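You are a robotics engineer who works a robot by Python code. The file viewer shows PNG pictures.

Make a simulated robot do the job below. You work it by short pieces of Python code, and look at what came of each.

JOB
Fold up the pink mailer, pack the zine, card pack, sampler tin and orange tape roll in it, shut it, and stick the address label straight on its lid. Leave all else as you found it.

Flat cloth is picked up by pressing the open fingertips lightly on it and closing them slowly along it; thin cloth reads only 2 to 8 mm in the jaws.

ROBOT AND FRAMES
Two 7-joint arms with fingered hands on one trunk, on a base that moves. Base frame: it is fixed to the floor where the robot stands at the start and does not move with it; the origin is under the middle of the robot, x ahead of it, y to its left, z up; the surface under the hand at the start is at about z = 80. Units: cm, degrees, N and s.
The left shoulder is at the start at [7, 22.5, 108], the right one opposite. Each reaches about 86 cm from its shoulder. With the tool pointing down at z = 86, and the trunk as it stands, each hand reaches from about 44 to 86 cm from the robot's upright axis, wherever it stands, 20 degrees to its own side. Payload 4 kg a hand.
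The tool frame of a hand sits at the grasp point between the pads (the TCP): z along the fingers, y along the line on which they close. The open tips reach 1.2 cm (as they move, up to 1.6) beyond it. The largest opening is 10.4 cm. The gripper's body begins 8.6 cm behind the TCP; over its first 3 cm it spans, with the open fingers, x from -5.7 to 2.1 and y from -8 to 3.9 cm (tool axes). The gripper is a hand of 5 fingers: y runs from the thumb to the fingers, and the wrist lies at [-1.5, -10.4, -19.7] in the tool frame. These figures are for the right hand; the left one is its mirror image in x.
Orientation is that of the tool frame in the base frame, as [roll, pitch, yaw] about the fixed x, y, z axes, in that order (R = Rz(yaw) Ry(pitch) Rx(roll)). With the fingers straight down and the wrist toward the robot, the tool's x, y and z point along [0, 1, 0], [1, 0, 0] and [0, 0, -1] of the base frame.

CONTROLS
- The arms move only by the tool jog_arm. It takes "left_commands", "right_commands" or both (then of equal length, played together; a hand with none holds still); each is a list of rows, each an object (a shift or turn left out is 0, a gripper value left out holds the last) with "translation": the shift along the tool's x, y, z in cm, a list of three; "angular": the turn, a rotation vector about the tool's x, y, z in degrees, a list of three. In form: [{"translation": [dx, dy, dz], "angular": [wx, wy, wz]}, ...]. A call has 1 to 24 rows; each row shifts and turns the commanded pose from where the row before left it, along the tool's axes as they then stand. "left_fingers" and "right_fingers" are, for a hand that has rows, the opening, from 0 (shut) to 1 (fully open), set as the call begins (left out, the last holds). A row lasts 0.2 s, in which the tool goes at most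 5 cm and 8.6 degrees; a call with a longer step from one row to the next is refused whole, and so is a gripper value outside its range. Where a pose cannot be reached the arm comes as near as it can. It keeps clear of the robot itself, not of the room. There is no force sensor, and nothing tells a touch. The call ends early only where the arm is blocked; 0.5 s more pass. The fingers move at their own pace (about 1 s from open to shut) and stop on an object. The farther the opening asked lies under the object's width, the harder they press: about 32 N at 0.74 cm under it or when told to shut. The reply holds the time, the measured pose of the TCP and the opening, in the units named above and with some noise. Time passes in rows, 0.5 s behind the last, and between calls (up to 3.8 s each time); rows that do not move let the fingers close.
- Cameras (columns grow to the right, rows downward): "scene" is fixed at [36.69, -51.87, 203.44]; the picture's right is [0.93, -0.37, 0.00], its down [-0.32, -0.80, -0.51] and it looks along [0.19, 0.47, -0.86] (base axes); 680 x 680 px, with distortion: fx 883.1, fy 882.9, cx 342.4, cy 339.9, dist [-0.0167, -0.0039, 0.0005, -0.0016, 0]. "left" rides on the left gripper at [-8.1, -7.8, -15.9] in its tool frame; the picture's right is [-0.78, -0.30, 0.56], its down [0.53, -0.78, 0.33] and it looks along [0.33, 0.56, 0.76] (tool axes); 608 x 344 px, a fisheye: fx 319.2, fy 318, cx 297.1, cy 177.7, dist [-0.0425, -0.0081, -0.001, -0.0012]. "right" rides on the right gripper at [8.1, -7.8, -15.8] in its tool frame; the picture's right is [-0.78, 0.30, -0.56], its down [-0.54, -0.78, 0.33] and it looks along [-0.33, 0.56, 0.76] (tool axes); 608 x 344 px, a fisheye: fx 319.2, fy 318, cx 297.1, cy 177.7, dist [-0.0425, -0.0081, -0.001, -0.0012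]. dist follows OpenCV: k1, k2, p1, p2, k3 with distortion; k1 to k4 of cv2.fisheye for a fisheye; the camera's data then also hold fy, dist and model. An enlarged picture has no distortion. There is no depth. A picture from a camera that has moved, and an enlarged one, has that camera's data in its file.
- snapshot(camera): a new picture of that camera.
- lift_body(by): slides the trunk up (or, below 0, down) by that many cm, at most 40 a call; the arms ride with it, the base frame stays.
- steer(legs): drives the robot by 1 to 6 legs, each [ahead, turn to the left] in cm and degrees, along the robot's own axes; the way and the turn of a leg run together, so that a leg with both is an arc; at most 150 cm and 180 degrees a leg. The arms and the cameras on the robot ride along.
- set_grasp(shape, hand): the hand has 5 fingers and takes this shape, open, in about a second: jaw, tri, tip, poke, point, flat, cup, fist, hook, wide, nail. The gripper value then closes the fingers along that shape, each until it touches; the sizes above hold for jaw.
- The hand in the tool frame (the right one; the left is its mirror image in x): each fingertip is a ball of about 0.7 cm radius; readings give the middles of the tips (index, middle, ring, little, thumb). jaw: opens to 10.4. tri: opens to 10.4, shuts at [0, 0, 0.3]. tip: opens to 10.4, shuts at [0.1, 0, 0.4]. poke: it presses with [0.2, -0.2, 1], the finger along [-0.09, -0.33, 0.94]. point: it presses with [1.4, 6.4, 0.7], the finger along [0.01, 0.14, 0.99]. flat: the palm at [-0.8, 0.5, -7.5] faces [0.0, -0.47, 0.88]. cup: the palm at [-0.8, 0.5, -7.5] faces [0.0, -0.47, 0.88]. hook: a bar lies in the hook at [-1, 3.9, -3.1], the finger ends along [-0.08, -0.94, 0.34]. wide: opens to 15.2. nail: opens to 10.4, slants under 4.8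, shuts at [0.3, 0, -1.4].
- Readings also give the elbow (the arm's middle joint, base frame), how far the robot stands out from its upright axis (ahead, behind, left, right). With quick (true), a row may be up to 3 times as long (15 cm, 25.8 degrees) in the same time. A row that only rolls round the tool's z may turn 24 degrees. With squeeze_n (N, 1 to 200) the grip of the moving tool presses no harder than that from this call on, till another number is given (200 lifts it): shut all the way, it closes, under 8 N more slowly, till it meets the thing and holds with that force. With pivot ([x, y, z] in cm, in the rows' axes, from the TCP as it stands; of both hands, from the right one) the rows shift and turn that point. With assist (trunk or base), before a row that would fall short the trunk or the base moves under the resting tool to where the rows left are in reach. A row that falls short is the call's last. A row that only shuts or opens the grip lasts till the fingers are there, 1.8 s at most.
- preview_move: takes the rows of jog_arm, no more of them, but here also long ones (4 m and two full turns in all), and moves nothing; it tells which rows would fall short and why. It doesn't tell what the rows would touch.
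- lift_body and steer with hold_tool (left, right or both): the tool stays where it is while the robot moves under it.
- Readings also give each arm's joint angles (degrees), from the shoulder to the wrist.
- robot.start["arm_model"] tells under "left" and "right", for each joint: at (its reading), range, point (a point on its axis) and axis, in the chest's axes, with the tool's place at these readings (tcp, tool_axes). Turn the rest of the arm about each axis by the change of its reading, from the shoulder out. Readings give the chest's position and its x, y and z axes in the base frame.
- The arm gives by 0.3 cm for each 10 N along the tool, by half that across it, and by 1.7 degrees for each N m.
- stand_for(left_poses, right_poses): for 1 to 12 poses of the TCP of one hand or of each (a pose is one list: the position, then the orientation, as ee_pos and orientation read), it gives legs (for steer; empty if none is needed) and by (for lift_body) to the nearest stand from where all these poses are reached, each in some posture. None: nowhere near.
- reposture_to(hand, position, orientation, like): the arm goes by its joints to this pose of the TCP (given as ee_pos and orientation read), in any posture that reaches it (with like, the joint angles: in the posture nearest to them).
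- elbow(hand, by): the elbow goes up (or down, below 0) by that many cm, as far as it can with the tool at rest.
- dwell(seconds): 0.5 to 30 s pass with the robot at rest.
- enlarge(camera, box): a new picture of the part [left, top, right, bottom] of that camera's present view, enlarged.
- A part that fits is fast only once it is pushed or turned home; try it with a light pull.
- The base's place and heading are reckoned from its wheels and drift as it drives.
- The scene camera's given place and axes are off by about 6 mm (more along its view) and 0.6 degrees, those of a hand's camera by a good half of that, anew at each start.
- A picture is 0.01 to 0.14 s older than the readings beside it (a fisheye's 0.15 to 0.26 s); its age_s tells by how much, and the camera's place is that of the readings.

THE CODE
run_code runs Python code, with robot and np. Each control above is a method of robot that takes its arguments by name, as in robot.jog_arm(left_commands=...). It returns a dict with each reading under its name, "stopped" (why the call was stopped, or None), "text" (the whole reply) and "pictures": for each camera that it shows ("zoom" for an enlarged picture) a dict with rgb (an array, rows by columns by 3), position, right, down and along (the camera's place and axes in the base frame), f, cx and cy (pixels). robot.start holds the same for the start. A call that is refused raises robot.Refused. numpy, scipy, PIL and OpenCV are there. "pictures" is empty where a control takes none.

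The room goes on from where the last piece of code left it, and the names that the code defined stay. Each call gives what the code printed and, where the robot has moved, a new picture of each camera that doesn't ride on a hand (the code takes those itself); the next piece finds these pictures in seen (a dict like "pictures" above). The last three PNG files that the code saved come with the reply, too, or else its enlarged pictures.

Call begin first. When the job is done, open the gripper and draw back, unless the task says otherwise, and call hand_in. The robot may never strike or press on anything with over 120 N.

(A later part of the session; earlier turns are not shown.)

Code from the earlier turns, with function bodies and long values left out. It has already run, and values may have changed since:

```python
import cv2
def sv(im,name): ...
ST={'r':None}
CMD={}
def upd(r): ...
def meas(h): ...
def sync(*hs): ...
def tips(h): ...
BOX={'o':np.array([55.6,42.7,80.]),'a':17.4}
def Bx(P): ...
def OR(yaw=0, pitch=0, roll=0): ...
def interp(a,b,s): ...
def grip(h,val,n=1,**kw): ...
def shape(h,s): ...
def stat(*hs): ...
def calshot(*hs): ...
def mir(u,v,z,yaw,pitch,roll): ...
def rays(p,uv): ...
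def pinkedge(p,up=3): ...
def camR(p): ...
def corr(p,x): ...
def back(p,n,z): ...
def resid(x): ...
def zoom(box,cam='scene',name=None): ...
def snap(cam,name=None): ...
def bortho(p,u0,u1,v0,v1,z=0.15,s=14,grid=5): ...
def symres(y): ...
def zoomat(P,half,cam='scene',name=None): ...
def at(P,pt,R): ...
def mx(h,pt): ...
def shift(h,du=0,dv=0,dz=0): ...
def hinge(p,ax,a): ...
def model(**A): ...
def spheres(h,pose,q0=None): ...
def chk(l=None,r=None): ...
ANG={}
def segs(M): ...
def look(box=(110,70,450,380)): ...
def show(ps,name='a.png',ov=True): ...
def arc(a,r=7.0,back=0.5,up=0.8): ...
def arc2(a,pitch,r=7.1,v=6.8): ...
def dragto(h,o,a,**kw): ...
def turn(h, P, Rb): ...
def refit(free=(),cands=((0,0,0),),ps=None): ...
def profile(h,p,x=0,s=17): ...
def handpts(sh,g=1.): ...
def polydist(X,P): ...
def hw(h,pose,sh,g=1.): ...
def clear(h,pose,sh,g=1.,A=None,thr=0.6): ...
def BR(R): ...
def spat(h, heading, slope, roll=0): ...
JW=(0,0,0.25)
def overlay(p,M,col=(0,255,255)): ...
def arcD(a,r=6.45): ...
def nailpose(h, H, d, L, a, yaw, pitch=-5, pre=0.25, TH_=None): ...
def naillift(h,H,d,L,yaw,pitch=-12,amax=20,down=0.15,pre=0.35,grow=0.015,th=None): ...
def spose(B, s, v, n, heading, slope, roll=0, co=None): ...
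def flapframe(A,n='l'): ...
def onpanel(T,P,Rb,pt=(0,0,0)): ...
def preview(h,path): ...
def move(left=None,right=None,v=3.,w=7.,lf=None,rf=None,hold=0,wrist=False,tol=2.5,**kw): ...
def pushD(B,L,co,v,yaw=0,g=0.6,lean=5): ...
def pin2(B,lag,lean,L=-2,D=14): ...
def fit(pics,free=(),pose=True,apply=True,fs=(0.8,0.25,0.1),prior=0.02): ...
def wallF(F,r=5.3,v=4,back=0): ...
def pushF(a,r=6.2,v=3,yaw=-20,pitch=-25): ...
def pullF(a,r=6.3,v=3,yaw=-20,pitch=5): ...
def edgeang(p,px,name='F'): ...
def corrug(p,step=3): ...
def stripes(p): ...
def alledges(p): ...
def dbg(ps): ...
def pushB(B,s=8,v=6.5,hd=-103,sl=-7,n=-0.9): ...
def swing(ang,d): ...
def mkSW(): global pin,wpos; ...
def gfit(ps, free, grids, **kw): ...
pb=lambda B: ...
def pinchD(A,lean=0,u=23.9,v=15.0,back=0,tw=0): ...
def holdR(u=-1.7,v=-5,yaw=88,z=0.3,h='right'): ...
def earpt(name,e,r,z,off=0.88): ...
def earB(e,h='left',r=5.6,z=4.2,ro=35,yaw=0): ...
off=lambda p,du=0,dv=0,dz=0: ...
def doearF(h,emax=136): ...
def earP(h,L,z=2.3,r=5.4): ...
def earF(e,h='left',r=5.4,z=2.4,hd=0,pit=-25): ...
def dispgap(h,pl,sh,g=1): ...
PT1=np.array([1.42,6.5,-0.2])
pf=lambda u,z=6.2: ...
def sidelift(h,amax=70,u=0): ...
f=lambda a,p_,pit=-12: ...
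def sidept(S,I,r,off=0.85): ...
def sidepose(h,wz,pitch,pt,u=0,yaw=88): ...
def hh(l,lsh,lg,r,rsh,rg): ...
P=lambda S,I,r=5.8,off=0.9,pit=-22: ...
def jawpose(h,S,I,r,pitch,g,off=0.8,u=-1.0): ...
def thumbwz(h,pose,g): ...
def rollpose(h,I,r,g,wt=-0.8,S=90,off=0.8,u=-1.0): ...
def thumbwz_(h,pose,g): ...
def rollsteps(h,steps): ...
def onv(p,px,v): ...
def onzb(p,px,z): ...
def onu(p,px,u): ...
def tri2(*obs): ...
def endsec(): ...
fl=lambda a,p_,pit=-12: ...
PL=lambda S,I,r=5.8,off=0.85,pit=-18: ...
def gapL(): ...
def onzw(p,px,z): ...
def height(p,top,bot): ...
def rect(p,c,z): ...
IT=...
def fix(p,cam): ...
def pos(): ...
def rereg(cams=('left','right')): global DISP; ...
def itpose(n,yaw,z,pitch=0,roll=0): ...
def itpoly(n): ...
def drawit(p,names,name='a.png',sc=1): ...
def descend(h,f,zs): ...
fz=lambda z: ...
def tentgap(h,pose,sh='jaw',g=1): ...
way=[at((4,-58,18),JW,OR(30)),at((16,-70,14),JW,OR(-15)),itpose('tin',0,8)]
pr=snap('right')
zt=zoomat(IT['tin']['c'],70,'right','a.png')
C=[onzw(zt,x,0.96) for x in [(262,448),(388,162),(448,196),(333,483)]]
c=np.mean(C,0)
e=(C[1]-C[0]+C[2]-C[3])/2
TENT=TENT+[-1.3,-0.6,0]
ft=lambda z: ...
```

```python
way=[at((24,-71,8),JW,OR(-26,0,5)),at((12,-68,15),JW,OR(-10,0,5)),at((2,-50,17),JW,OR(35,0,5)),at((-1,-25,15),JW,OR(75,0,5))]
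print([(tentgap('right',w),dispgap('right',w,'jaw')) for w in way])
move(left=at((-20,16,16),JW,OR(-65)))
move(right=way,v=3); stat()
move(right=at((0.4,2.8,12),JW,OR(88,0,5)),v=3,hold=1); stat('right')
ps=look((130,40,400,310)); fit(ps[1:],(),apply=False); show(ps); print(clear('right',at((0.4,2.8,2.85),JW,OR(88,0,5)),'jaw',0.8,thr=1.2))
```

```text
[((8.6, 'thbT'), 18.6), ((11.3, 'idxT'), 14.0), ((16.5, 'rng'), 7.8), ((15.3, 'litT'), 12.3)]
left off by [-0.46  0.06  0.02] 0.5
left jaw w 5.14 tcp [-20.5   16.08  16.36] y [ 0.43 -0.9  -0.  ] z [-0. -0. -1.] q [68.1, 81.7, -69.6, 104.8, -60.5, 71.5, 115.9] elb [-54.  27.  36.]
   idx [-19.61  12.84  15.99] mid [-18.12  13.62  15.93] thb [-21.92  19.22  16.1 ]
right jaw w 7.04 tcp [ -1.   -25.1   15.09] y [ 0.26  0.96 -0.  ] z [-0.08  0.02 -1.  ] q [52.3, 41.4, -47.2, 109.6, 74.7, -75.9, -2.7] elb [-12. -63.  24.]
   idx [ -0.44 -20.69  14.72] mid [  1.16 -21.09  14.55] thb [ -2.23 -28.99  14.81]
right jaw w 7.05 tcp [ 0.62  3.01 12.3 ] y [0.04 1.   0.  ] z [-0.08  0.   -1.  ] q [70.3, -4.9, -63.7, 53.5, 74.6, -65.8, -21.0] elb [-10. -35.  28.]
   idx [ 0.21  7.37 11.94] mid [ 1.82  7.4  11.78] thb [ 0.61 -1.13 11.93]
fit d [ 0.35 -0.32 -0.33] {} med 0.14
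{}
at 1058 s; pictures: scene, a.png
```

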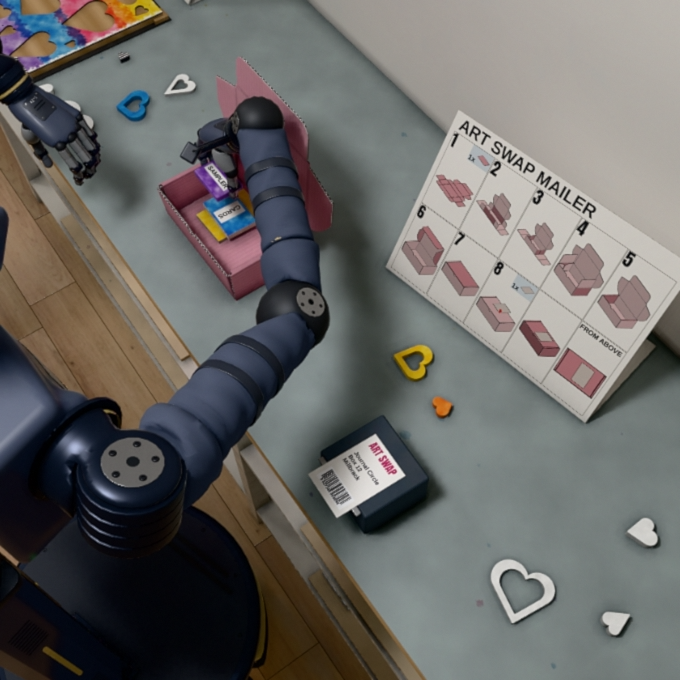

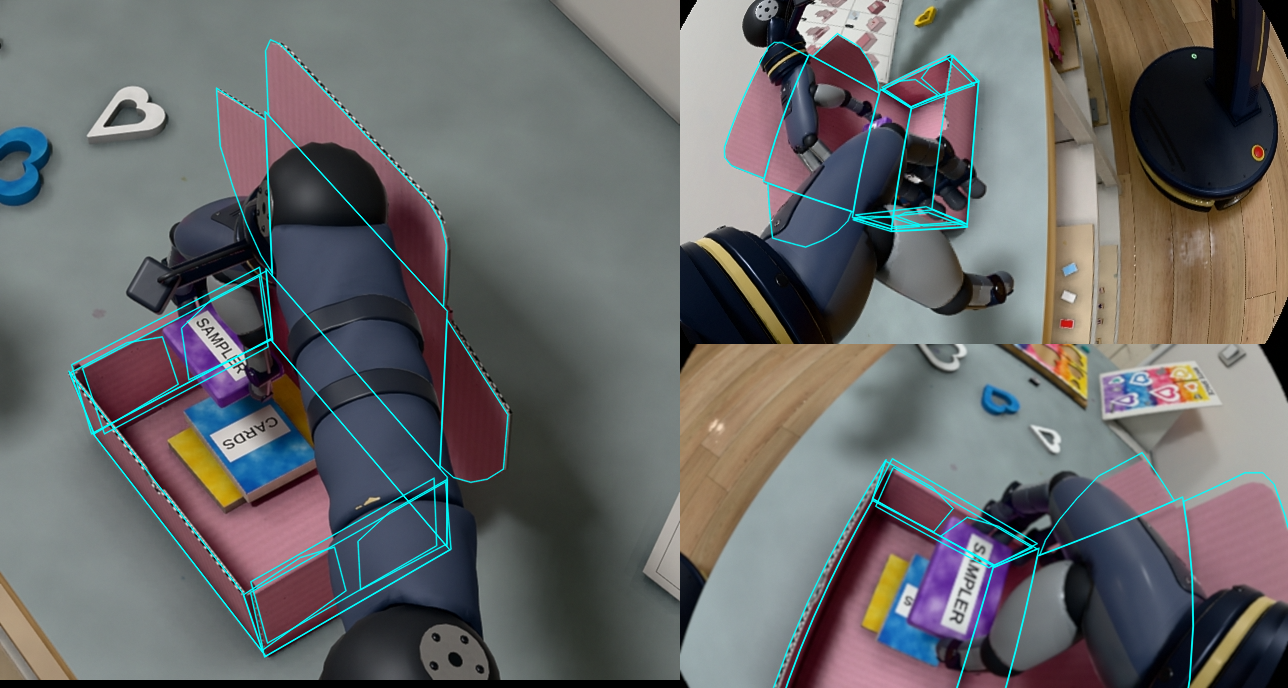

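```python
fz=lambda z:at((0.3,2.6,z),JW,OR(88,0,4))
move(right=fz(4.2),v=1.5); descend('right',fz,(3.1,2.75)); stat('right')
grip('right',0.8,4,squeeze_n=200); move(right=fz(12),v=1.5); snap('right','b.png')
way=[at((-1,-25,15),JW,OR(75)),at((0,-50,18),JW,OR(35)),at((-4,-72,16),JW,OR(-15)),at((-11,-86,12),JW,OR(-40))]
move(right=way,v=3.5,hold=2); stat('right'); pr=snap('right'); sv(cv2.resize(pr['rgb'],None,fx=2,fy=2),'a.png')
```

```text
3.1 3.19 [3.08 3.05 3.18 3.15]
right off by [0.02 0.15 0.39] 0.5
2.75 3.14 [3.05 3.02 3.15 3.08]
right jaw w 6.99 tcp [0.34 2.75 3.39] y [0.04 1.   0.01] z [-0.07  0.01 -1.  ] q [70.7, -4.0, -83.8, 47.7, 90.4, -49.3, -26.5] elb [-10. -36.  28.]
   idx [-0.05  7.11  3.05] mid [1.49 7.08 3.02] thb [ 0.18 -1.34  3.08]
right jaw w 8.41 tcp [-10.72 -86.    12.29] y [ 0.76 -0.65 -0.  ] z [-0. -0. -1.] q [81.9, 129.7, -98.3, 115.8, 56.4, -50.5, 57.9] elb [-50. -80.  40.]
   idx [ -6.59 -88.71  11.88] mid [ -7.65 -89.98  11.84] thb [-14.61 -82.77  11.99]
at 1072 s; pictures: scene, b.png, a.png
```

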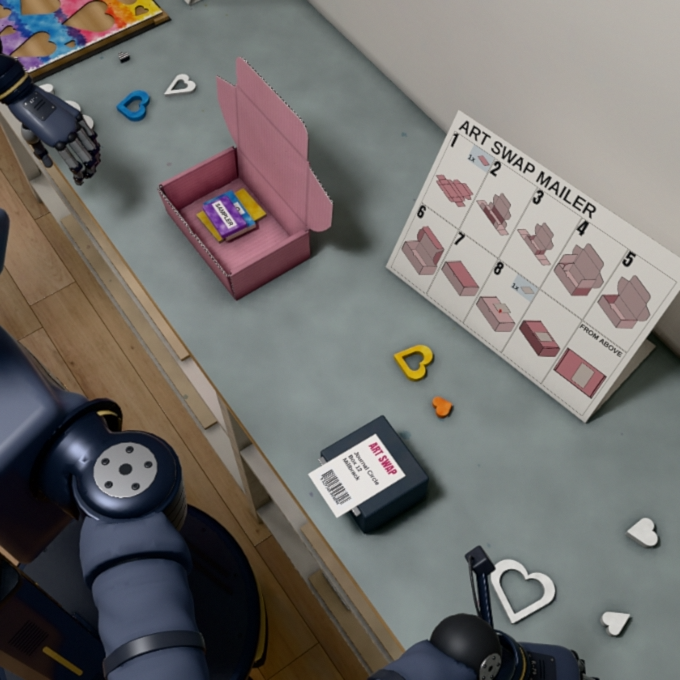

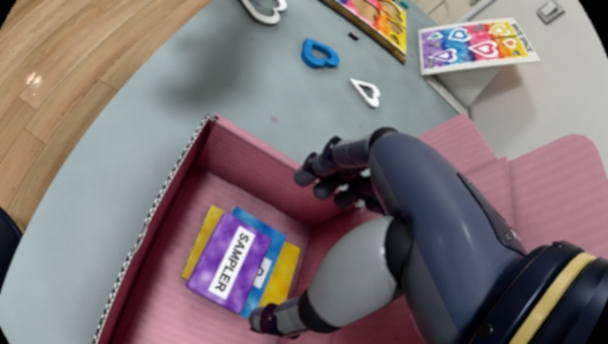

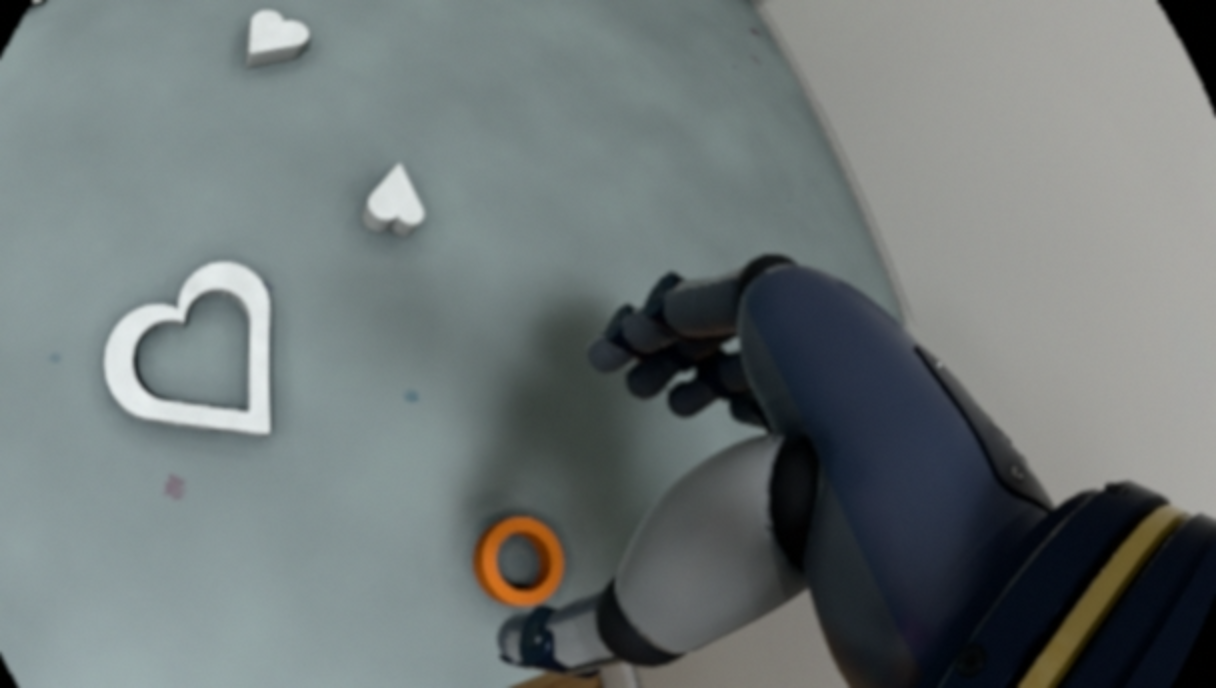

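```python
c0=onzw(pr,(261,282),1.2); print(Bx(c0))
z1=zoomat(c0,36,'right','a.png')
move(right=at((Bx(c0)[0],Bx(c0)[1],5),JW,OR(-40)),v=2,hold=2); z2=zoomat(c0,50,'right','b.png')
```

```text
[-13.55 -89.16   1.2 ]
at 1073 s; pictures: scene, a.png, b.png
```

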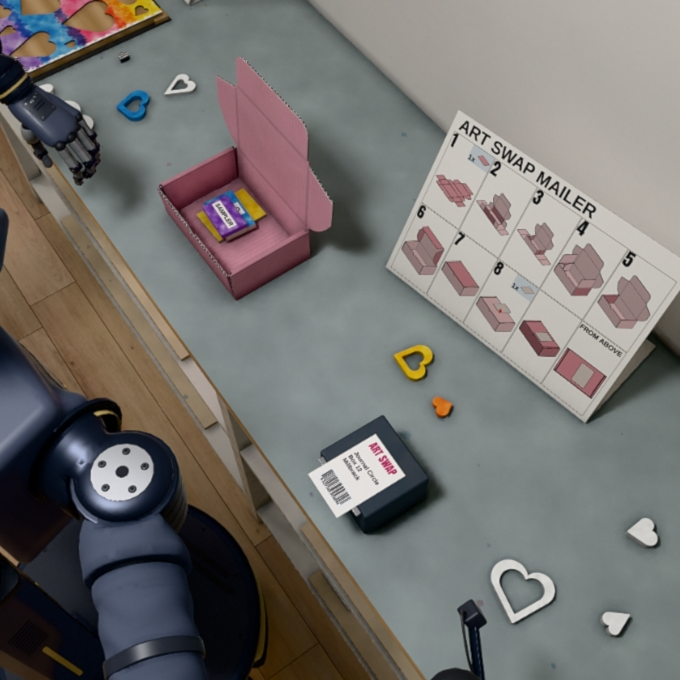

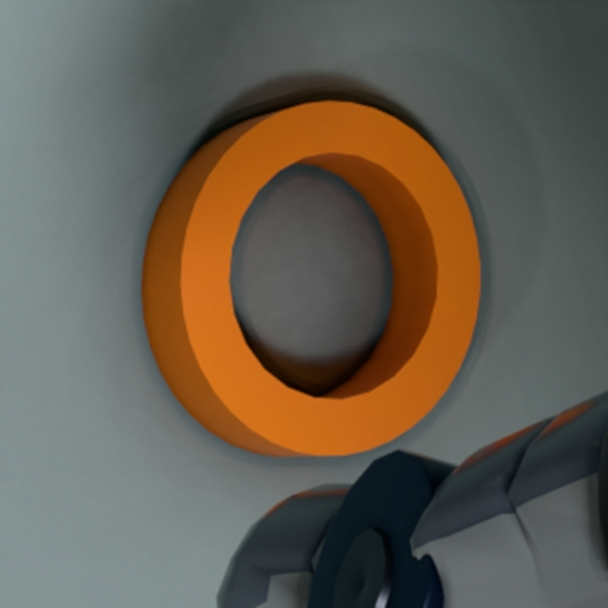

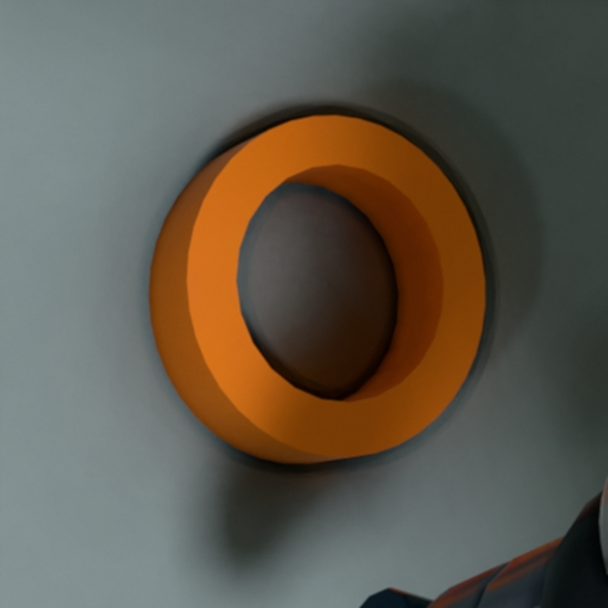

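```python
ht=height(z2,(187,285),(150,290)); ct=onzw(z2,(338,284),ht); print(ht,Bx(ct),Bx(onzw(z1,(332,277),ht)),np.linalg.norm(onzw(z2,(330,115),ht)-onzw(z2,(345,458),ht)))
shape('right','tri'); sync('right'); grip('right',0.65,3)
cb=Bx(ct); ft=lambda z:at((cb[0],cb[1],z),(-0.2,0,0.25),OR(-40))
move(right=ft(2.5),v=1.5,hold=1); descend('right',ft,(1.2,0.85))
print(grip('right',0.0,6,squeeze_n=10)); stat('right')
move(right=off(CMD['right'],0,0,4),v=0.8,hold=1); stat('right'); snap('right','a.png')
```

```text
1.1000000000000008 [-13.61 -89.43   1.1 ] [-13.52 -89.31   1.1 ] 4.364566347027842
1.2 1.1 [0.96 1.   6.84 1.15]
0.85 0.94 [0.8  0.85 6.68 0.98]
3.52
right tri w 3.52 tcp [-13.41 -89.11   1.19] y [ 0.77 -0.64 -0.  ] z [ 0.  0. -1.] q [90.6, 127.8, -121.8, 105.0, 42.5, -34.5, 63.1] elb [-49. -80.  36.]
   idx [-11.01 -89.93   0.77] mid [-12.22 -91.41   0.79] thb [-15.48 -87.37   0.9 ]
right tri w 3.43 tcp [-13.5  -89.02   5.01] y [ 0.77 -0.64 -0.  ] z [ 0.  0. -1.] q [86.0, 130.1, -113.4, 108.4, 49.4, -37.7, 58.2] elb [-50. -80.  38.]
   idx [-11.23 -89.71   4.61] mid [-12.31 -91.31   4.6 ] thb [-15.57 -87.28   4.72]
at 1082 s; pictures: scene, a.png
```

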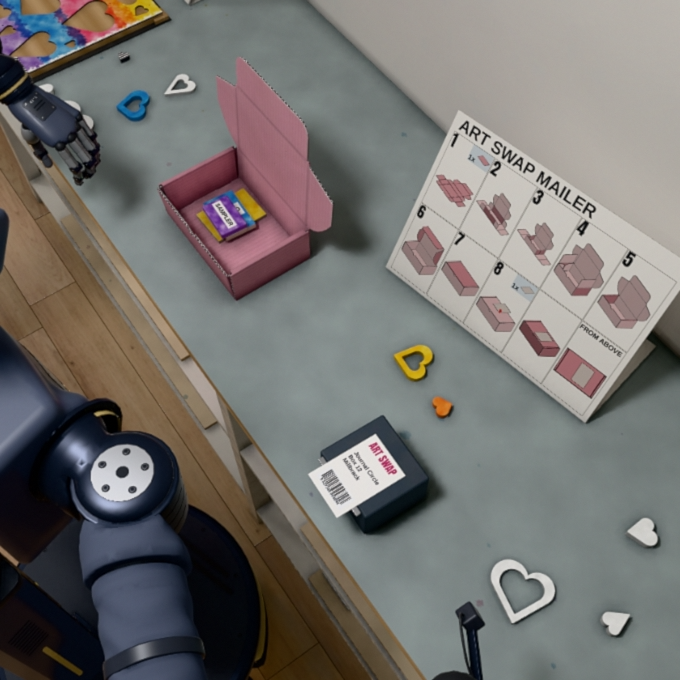

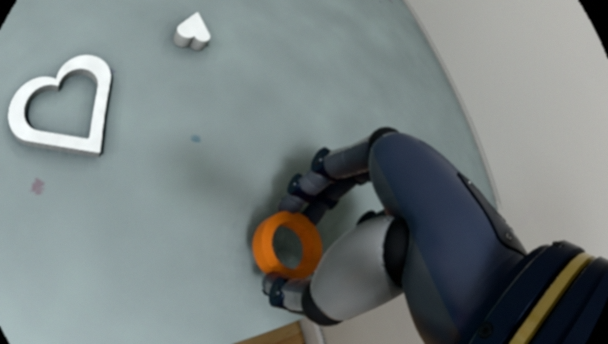

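```python
PTt=(-0.2,0,0.25)
way=[at((-10,-85,12),JW,OR(-38)),at((-2,-72,16),JW,OR(-15)),at((2,-50,18),JW,OR(25)),at((0,-25,15),JW,OR(35))]
move(right=way,v=3); stat('right')
fz=lambda z:at((0.5,-5.1,z),PTt,OR(35))
print(clear('right',fz(1.0),'tri',0.5,thr=1.5))
move(right=fz(12),v=3,hold=1); ps=look((130,40,400,310)); fit(ps[1:],(),apply=False); show(ps); stat('right')
```

```text
right off by [-0.19  0.37  0.09] 0.4
right tri w 3.32 tcp [ -0.19 -24.63  15.34] y [0.82 0.57 0.01] z [ 0.    0.01 -1.  ] q [81.6, 45.7, -86.1, 121.2, 51.5, -71.6, 61.8] elb [ -9. -63.  35.]
   idx [  1.08 -22.62  14.96] mid [  2.35 -24.08  14.95] thb [ -2.41 -26.16  15.03]
{'base:idx': 0.6, 'base:idxT': -0.1, 'base:mid': 0.5, 'base:midT': -0.1, 'base:thb': 1.0, 'base:thbT': 0.1, 'B:mid': 1.4, 'B:lit': 1.4, 'Ir:litT': 1.4, 'table:idx': 0.8, 'table:idxT': 0.1, 'table:mid': 0.7, 'table:midT': 0.0, 'table:thb': 1.2, 'table:thbT': 0.2}
right off by [-0.24  0.29  0.19] 0.3
fit d [ 0.2  -0.27 -0.62] {} med 0.04
right tri w 3.37 tcp [ 0.14 -4.65 12.44] y [0.82 0.57 0.01] z [ 0.  0. -1.] q [80.1, 9.9, -88.1, 89.2, 46.8, -72.8, 65.8] elb [ -6. -43.  33.]
   idx [ 1.41 -2.64 12.05] mid [ 2.59 -3.96 12.05] thb [-2.07 -6.27 12.1 ]
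at 1090 s; pictures: scene, a.png
```

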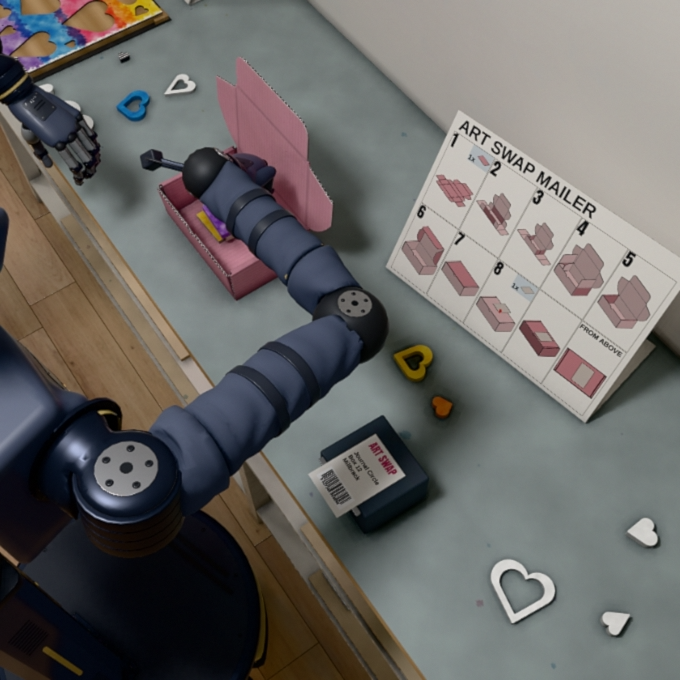

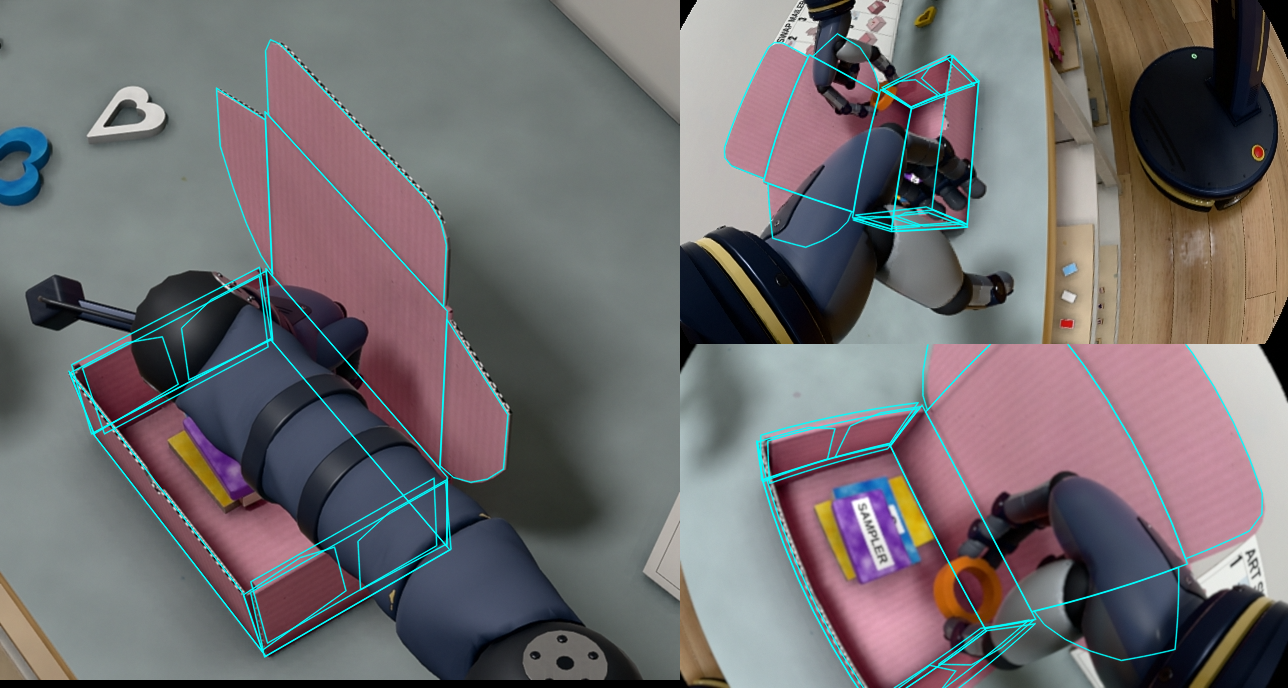

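```python
print(onzb(ps[2],(183,238),3.05),onzb(ps[2],(230,222),3.05))
fz=lambda z:at((0.7,-5.7,z),PTt,OR(35))
move(right=fz(4.5),v=1.5,hold=1); snap('right','b.png'); move(right=fz(2.2),v=1); descend('right',fz,(1.25,0.9)); stat('right')
grip('right',0.52,4,squeeze_n=200); move(right=fz(12),v=1.5); move(right=at((-3,-22,16),JW,OR(70)),v=3)
ps=look((130,40,400,310)); show(ps,ov=False)
```

```text
[-2.81 -1.26  3.05] [ 1.79 -1.79  3.05]
right off by [-0.29  0.4   0.04] 0.3
1.25 1.41 [1.27 1.27 8.18 1.44]
right off by [-0.21  0.33  0.32] 0.2
0.9 1.22 [1.07 1.08 7.98 1.25]
right tri w 3.46 tcp [ 0.38 -5.21  1.47] y [0.82 0.57 0.  ] z [ 0.  0. -1.] q [70.6, 9.3, -94.7, 82.9, 36.9, -62.8, 68.9] elb [ -8. -43.  27.]
   idx [ 1.54 -3.31  1.07] mid [ 2.82 -4.51  1.08] thb [-1.88 -6.79  1.25]
right off by [-0.38  0.17  0.16] 0.7
at 1100 s; pictures: scene, b.png, a.png
```

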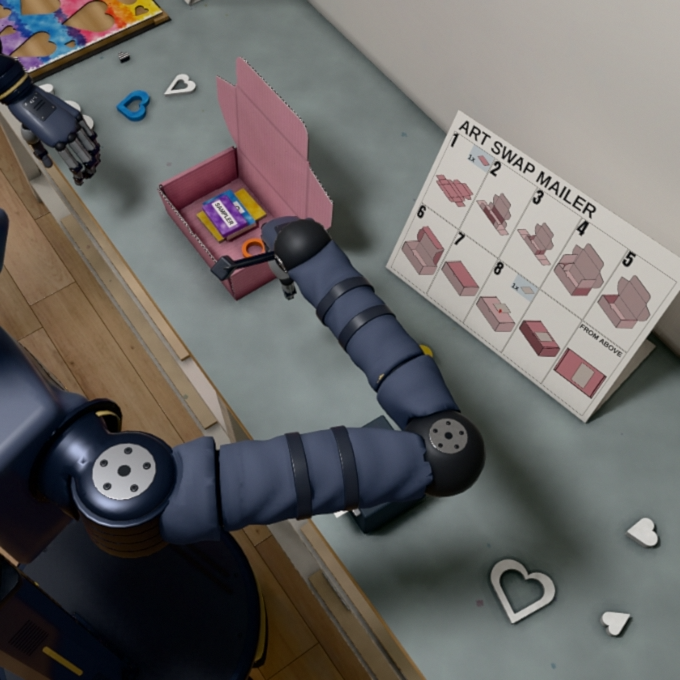

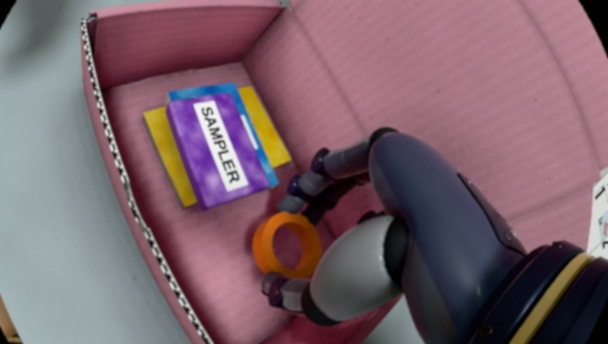

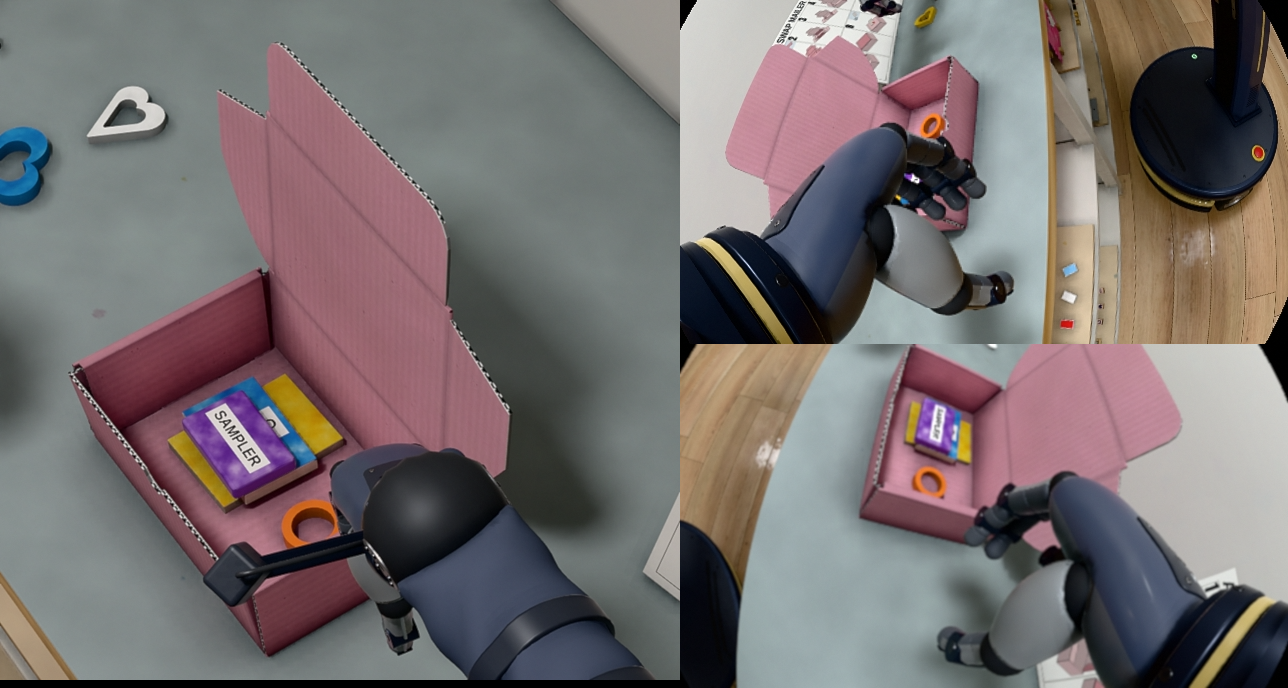

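```python
move(right=at((-6,-28,17),JW,OR(85)),left=at((-17,8,17),JW,OR(-70)))
upd(robot.lift_body(by=19)); sync('left','right'); stat()
upd(robot.steer(legs=[[0,80],[26.5,0]])); pos()
x=ST['r']['robot x, y, heading']; upd(robot.steer(legs=[[0,BOX['a']-x[2]]])); pos()
x=ST['r']['robot x, y, heading']; d=-53-Bx(np.array([x[0],x[1],80.]))[0]; upd(robot.steer(legs=[[float(d),0]])); pos(); sync('left','right'); stat()
```

```text
right off by [-0.31  0.28  0.17] 0.1
left jaw w 5.14 tcp [-17.26   8.03  36.23] y [ 0.35 -0.94 -0.01] z [ 0.    0.01 -1.  ] q [74.5, 72.5, -73.2, 110.8, -65.1, 69.8, 126.9] elb [-49.  27.  54.]
   idx [-16.65   4.72  35.84] mid [-15.1    5.37  35.79] thb [-18.39  11.29  35.99]
right tri w 5.32 tcp [ -6.29 -27.61  36.43] y [0.09 1.   0.  ] z [ 0.  0. -1.] q [85.0, 57.2, -85.6, 122.3, 90.5, -54.5, -4.5] elb [-12. -69.  55.]
   idx [ -6.8  -24.14  36.05] mid [ -5.1  -24.28  36.02] thb [ -6.59 -31.15  36.13]
robot [1.42, 25.74, 109.1] box-frame [-54.5  -3.5] 96.3 chest z 56.860000000000014
robot [1.43, 25.78, 11.5] box-frame [-54.5  -3.5] -1.3 chest z 56.81999999999999
robot [3.16, 26.0, 11.5] box-frame [-52.7  -3.7] -1.3 chest z 56.78
left jaw w 5.14 tcp [-8.41 21.04 36.01] y [ 0.04 -1.   -0.01] z [-0.01  0.   -1.  ] q [74.5, 72.5, -73.0, 110.8, -65.1, 69.9, 127.0] elb [-33.  49.  55.]
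   idx [-8.84 17.71 35.63] mid [-7.16 17.85 35.56] thb [-8.5  24.49 35.77]
right tri w 5.32 tcp [ -8.77 -16.24  36.19] y [0.38 0.92 0.  ] z [-0.  0. -1.] q [85.0, 57.2, -85.4, 122.2, 90.7, -54.7, -4.6] elb [-28. -54.  55.]
   idx [ -8.2  -12.77  35.81] mid [ -6.63 -13.43  35.77] thb [-10.12 -19.52  35.89]
at 1115 s; pictures: scene
```

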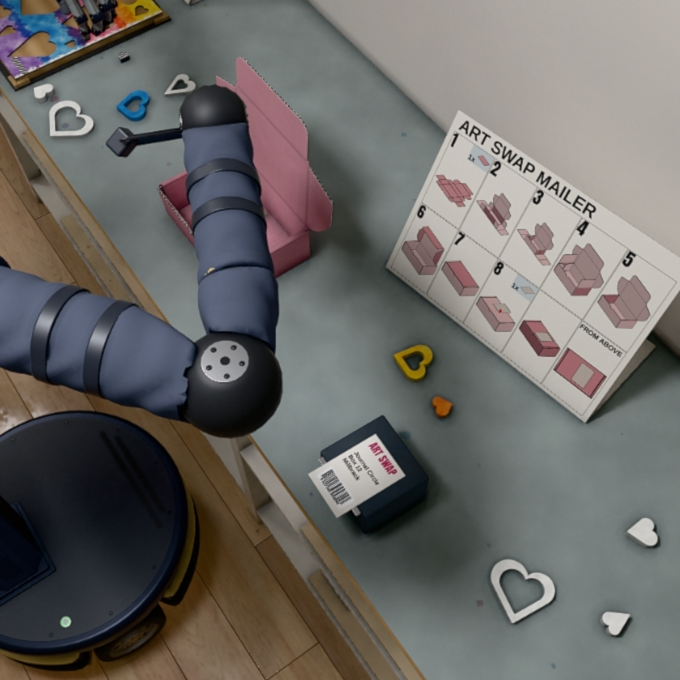

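```python
upd(robot.lift_body(by=-13)); sync('left','right')
shape('right','point'); sync('right'); p,R=meas('right'); print(np.round((tips('right')-p)@R,2),PT1)
move(right=at((-2,-24,20),mx('right',PT1),OR(88,-20)),left=at((-3,18,16),JW,OR(-88)),lf=0.15); stat()
rereg(); ps=look((130,40,400,310)); fit(ps,('F','B','L','Dl','Dr','T')); show(ps); print(BOX)
def lidpt(E,a,b=0,v=0):
    # point on the lid: a along it from the hinge, b outward normal
    Bq=np.radians(ANG['B']); H=np.array([7.45+7.5*np.cos(Bq),0.1+7.5*np.sin(Bq)]); e=np.radians(E)
    q=H+a*np.array([-np.cos(e),np.sin(e)])+b*np.array([np.sin(e),np.cos(e)]); return np.array([q[0],v,q[1]])
def dustpt(s,E,D,a,r,o=0.8):
    d=np.radians(D); return lidpt(E,a,-r*np.sin(d)+o*np.cos(d),s*(10.45+r*np.cos(d)+o*np.sin(d)))
LH=at((0.8,3.2,3.9),JW,OR(-88))
for D,E,yaw in [(0,95,88),(20,87,88),(45,87,85),(70,90,75),(90,95,65),(120,100,55)]:
    pp=at(dustpt(-1,E,D,9,5.0),mx('right',PT1),OR(yaw,-35)); A=dict(ANG,Dr=D,L=180-E-ANG['B'])
    print(D,clear('right',pp,'point',1,A),clear('left',LH,'jaw',0.15,A),hh(LH,'jaw',0.15,pp,'point',1)); chk(LH,pp)
```

```text
[[ 1.36  6.62 -0.17]
 [-1.05 -0.8  -5.2 ]
 [-2.54 -1.01 -5.98]
 [-3.81 -1.05 -6.13]
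 [ 1.89  3.26 -2.61]] [ 1.42  6.5  -0.2 ]
left jaw w 1.66 tcp [-2.97 17.86 16.31] y [ 0.03 -1.   -0.01] z [-0.    0.01 -1.  ] q [70.4, 59.8, -76.9, 97.5, -69.9, 65.2, 122.7] elb [-28.  46.  38.]
   idx [-3.55 16.36 15.9 ] mid [-1.85 16.37 15.86] thb [-3.   19.45 16.15]
right point w 0.01 tcp [ -0.8  -30.02  17.66] y [0.03 0.94 0.35] z [ 0.01  0.35 -0.94] q [66.3, 59.1, -74.1, 78.5, 137.0, -70.3, -85.6] elb [-30. -54.  37.]
   idx [ -2.04 -24.09  19.86] mid [  0.15 -32.75  22.75] thb [ -2.52 -28.03  21.25]
fit d [0.01 0.01 0.04] {} med 0.04
fit d [ 0.61 -0.75 -1.23] {} med 0.12
drift [ 0.76 -0.6   0.  ] -1.23
fit d [-0.01 -0.02  0.01] {'F': 86.2, 'B': 86.6, 'L': -2.1, 'Dl': -1.1, 'Dr': 0.0, 'T': 1.0} med 0.04
{'o': array([54.52, 40.67, 80.03]), 'a': np.float64(11.644950546210161)}
0 {'Dr:idx': -0.1, 'Dr:idxT': -0.0} {} 15.3
gap 23.8 (6, 5) | L [ 64  32 -83  78 -80  53 125] 0.0 low 9.2 | R [  66   25  -69   27  144  -83 -104] 0.0 low 14.3
20 {'Dr:idx': 0.2, 'Dr:idxT': -0.0} {} 14.6
gap 23.3 (6, 5) | L [ 64  32 -83  78 -80  53 125] 0.0 low 9.2 | R [ 61  35 -69  46 145 -75 -99] 0.0 low 14.4
45 {'Dr:idx': 0.3, 'Dr:idxT': -0.0} {} 13.6
gap 22.3 (6, 5) | L [ 64  32 -83  78 -80  53 125] 0.0 low 9.2 | R [ 58  41 -69  61 145 -65 -96] 0.0 low 14.3
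70 {'Dr:idx': 0.4, 'Dr:idxT': 0.0} {} 12.0
gap 20.7 (5, 5) | L [ 64  32 -83  78 -80  53 125] 0.0 low 9.2 | R [ 53  49 -69  79 145 -46 -90] 0.0 low 14.5
90 {'Dr:idx': 0.5, 'Dr:idxT': 0.0} {} 10.6
gap 18.9 (5, 5) | L [ 64  32 -83  78 -80  53 125] 0.0 low 9.2 | R [ 51  53 -71  91 141 -28 -82] 0.0 low 14.9
120 {'Dr:idx': 0.5, 'Dr:idxT': -0.0} {} 8.4
gap 16.1 (5, 5) | L [ 64  32 -83  78 -80  53 125] 0.0 low 9.2 | R [ 59  53 -85 100 141  -6 -74] 0.0 low 15.1
at 1120 s; pictures: scene, a.png
```

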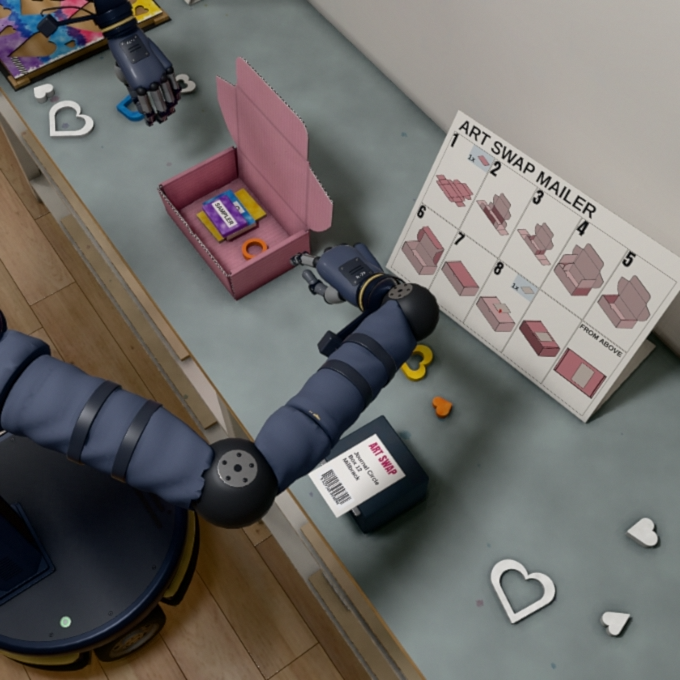

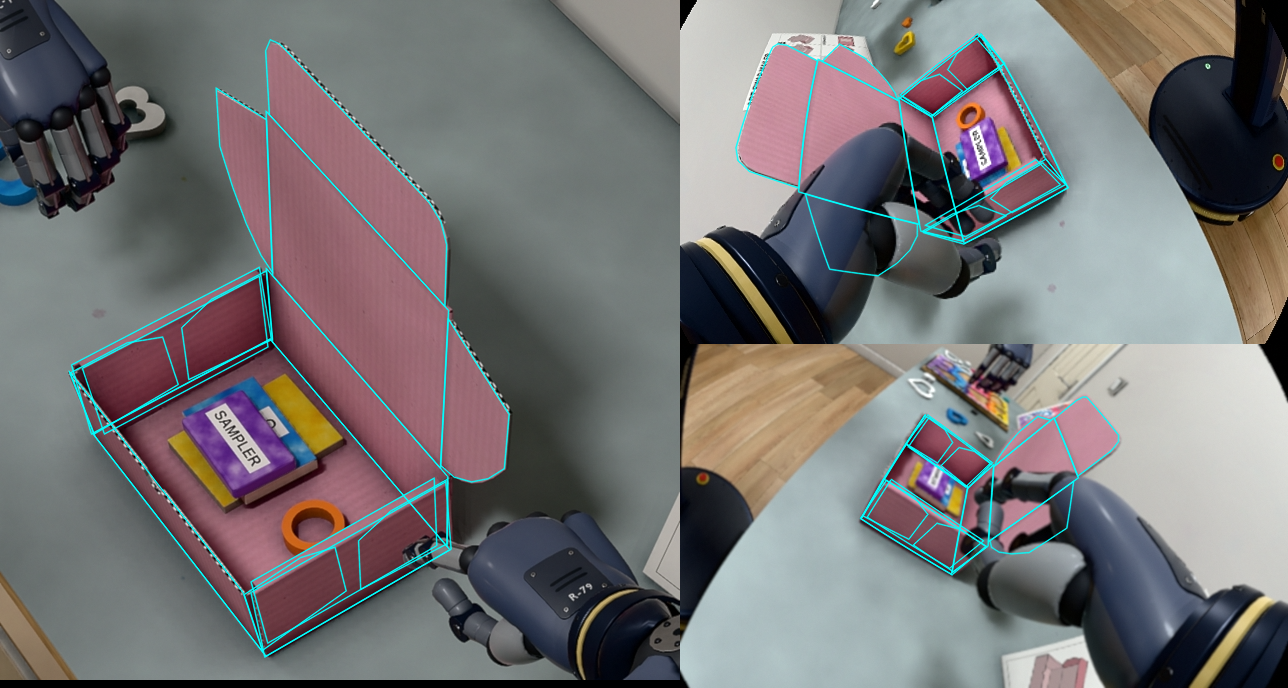

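```python
RL=OR(-88); fh=lambda z:at((0.3,2.5,z),JW,RL)
move(left=fh(14)); move(left=fh(4.8),v=2,hold=1); move(left=fh(3.2),v=0.4); stat('left')
PR=mx('right',PT1); DP=lambda D,E,yaw,pit=-30,o=0.8,r=5.0:at(dustpt(-1,E,D,9,r,o),PR,OR(yaw,pit))
pre=[at((4,-22,17.5),PR,OR(86,-28)),DP(0,95.5,86,-28,2.0,10),DP(0,95.5,86,-28,2.0)]
print([(clear('right',w,'point',1),tentgap('right',w,'point')) for w in pre])
move(right=pre,v=2)
move(right=[DP(0,95,86,-28),DP(10,90,86),DP(25,88,86),DP(45,88,84),DP(60,89,80),DP(75,92,75),DP(90,95,70)],v=1.0); stat()
ps=look((130,40,400,310)); gfit(ps,('L','Dr'),(range(-10,21,5),range(70,111,10))); show(ps); print(BOX)
```

```text
left off by [ 0.04 -0.08  1.21] 0.2
left jaw w 1.57 tcp [0.34 2.42 4.66] y [ 0.04 -1.   -0.  ] z [ 0.  0. -1.] q [63.4, 31.4, -82.6, 78.5, -81.9, 53.1, 127.5] elb [-20.  34.  31.]
   idx [-0.23  1.31  4.35] mid [1.47 1.28 4.42] thb [0.24 3.53 4.63]
[({}, (12.6, 'lit')), ({}, (5.7, 'lit')), ({}, (4.9, 'lit'))]
left jaw w 1.7 tcp [0.15 2.17 4.7 ] y [ 0.04 -1.    0.01] z [ 0.   -0.01 -1.  ] q [63.2, 31.3, -82.4, 78.3, -81.6, 52.9, 127.1] elb [-20.  34.  31.]
   idx [-0.38  0.89  4.41] mid [1.31 0.86 4.39] thb [0.09 3.33 4.62]
right point w 0.01 tcp [  3.15 -17.04  13.57] y [0.3  0.81 0.5 ] z [ 0.17  0.47 -0.87] q [54.7, 50.8, -70.6, 87.4, 132.8, -36.3, -74.5] elb [-28. -51.  31.]
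   idx [  3.66 -11.29  16.89] mid [  2.92 -20.69  18.14] thb [  1.93 -15.2   17.43]
fit d [-0.05 -0.05  0.1 ] {'L': 6.5, 'Dr': 102.5} med 0.08
{'o': array([54.48, 40.6 , 80.03]), 'a': np.float64(11.741511097595597)}
at 1132 s; pictures: scene, a.png
```

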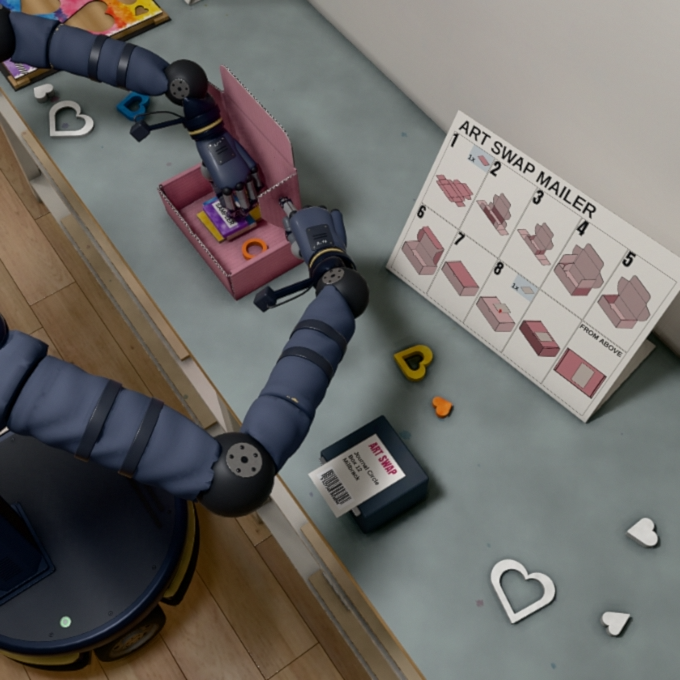

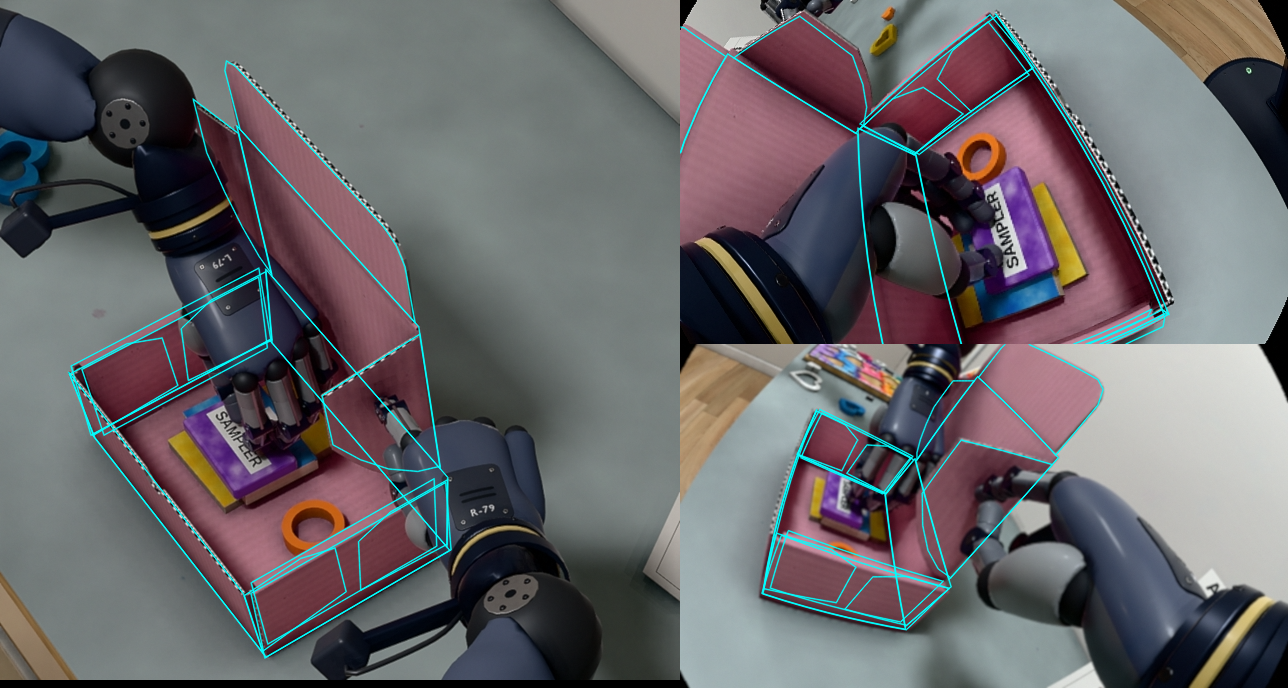

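```python
move(right=[DP(75,91,72),DP(55,91,74,o=1.5),DP(45,91,76,o=2.5)],v=1.2)
ps=look((130,40,400,310)); gfit(ps,('L','Dr'),(range(-10,21,5),range(40,101,10))); show(ps)
```

```text
fit d [-0.01 -0.02 -0.17] {'L': 6.7, 'Dr': 66.2} med 0.08
at 1134 s; pictures: scene, a.png
```

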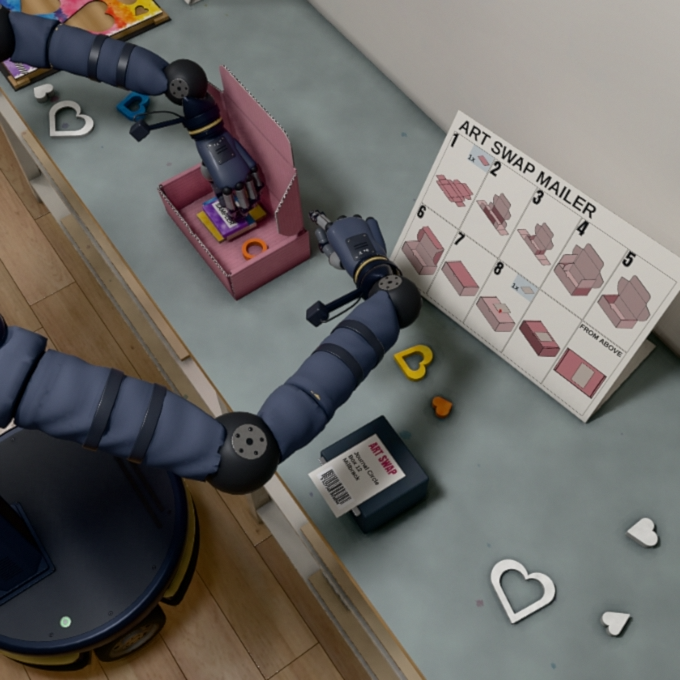

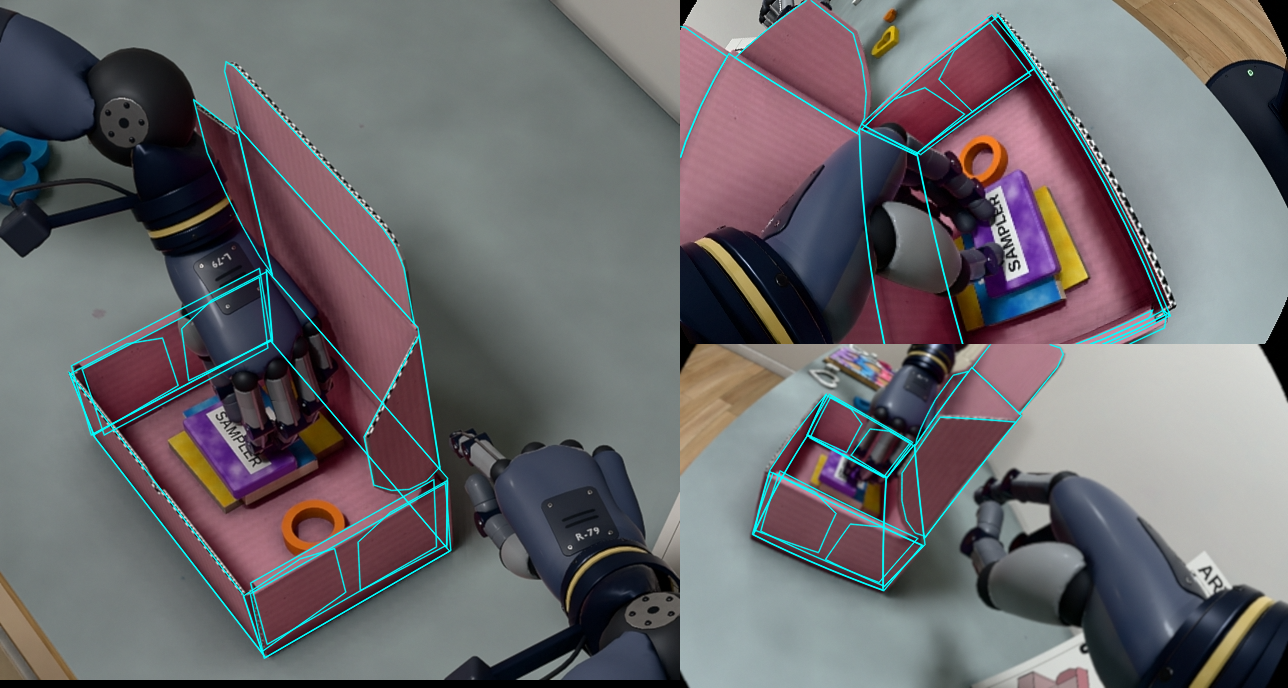

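```python
move(right=off(CMD['right'],-6,-6,3)); move(left=fh(5.5),v=1); sync('left'); 
# left comes out forward of the lid
move(left=[at((-1.5,3,13),JW,RL),at((-4,24,16),JW,RL)])
shape('left','point'); shape('right','jaw'); grip('right',0.15,4); sync('left','right')
ps=look((130,40,400,310)); fit(ps,('L','Dr','Dl','B'))
RR=OR(88); fr=lambda z,u=0.0:at((u,2.8,z),JW,RR)
wayR=[at((-6,-18,17),JW,RR),at((-6,0,15),JW,RR),at((-2.5,2.8,9),JW,RR),fr(4.8)]
print([clear('right',w,'jaw',0.15,thr=1.5) for w in wayR])
for w0,w1 in zip(wayR[:-1],wayR[1:]): print(clear('right',interp(w0,w1,0.5),'jaw',0.15,thr=1.5))
PLf=mx('left',PT1); DL=lambda D,E,yaw,pit=-30,o=0.8,r=5.3,a=8:at(dustpt(1,E,D,a,r,o),PLf,OR(-yaw,pit))
for D,E,yaw in [(0,88,86),(20,85,86),(45,85,84),(70,86,78),(88,88,70)]:
    pp=DL(D,E,yaw); A=dict(ANG,Dl=D+8,L=180-E-ANG['B'])
    print(D,clear('right',fr(4.2),'jaw',0.15,A),hh(pp,'point',1,fr(4.2),'jaw',0.15)); chk(pp,fr(4.2))
```

```text
fit d [0.02 0.04 0.21] {'L': 0.9, 'Dr': 63.6, 'Dl': -0.9, 'B': 90.9} med 0.05
[{}, {}, {}, {'T:wrist': 1.2}]
{}
{}
{}
0 {} 9.6
gap 17.8 (5, 6) | L [ 62  33 -59  31 -47  87  78] 0.0 low 14.5 | R [ 68  13 -91  69  96 -47 -42] 0.0 low 9.5
20 {'T:wrist': 0.3} 8.9
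gap 17.3 (5, 6) | L [ 58  40 -59  44 -45  82  81] 0.0 low 14.4 | R [ 68  13 -91  69  96 -47 -42] 0.0 low 9.5
45 {'T:wrist': 0.3} 7.6
gap 16.2 (5, 6) | L [ 53  46 -59  58 -44  74  85] 0.0 low 14.2 | R [ 68  13 -91  69  96 -47 -42] 0.0 low 9.5
70 {'T:wrist': 0.6} 5.9
gap 14.5 (5, 5) | L [ 47  53 -58  73 -43  61  90] 0.0 low 14.2 | R [ 68  13 -91  69  96 -47 -42] 0.0 low 9.5
88 {} 4.5
gap 12.9 (5, 5) | L [ 43  57 -58  85 -44  46  96] 0.0 low 14.3 | R [ 68  13 -91  69  96 -47 -42] 0.0 low 9.5
at 1144 s; pictures: scene, 1576_zoom.png
```

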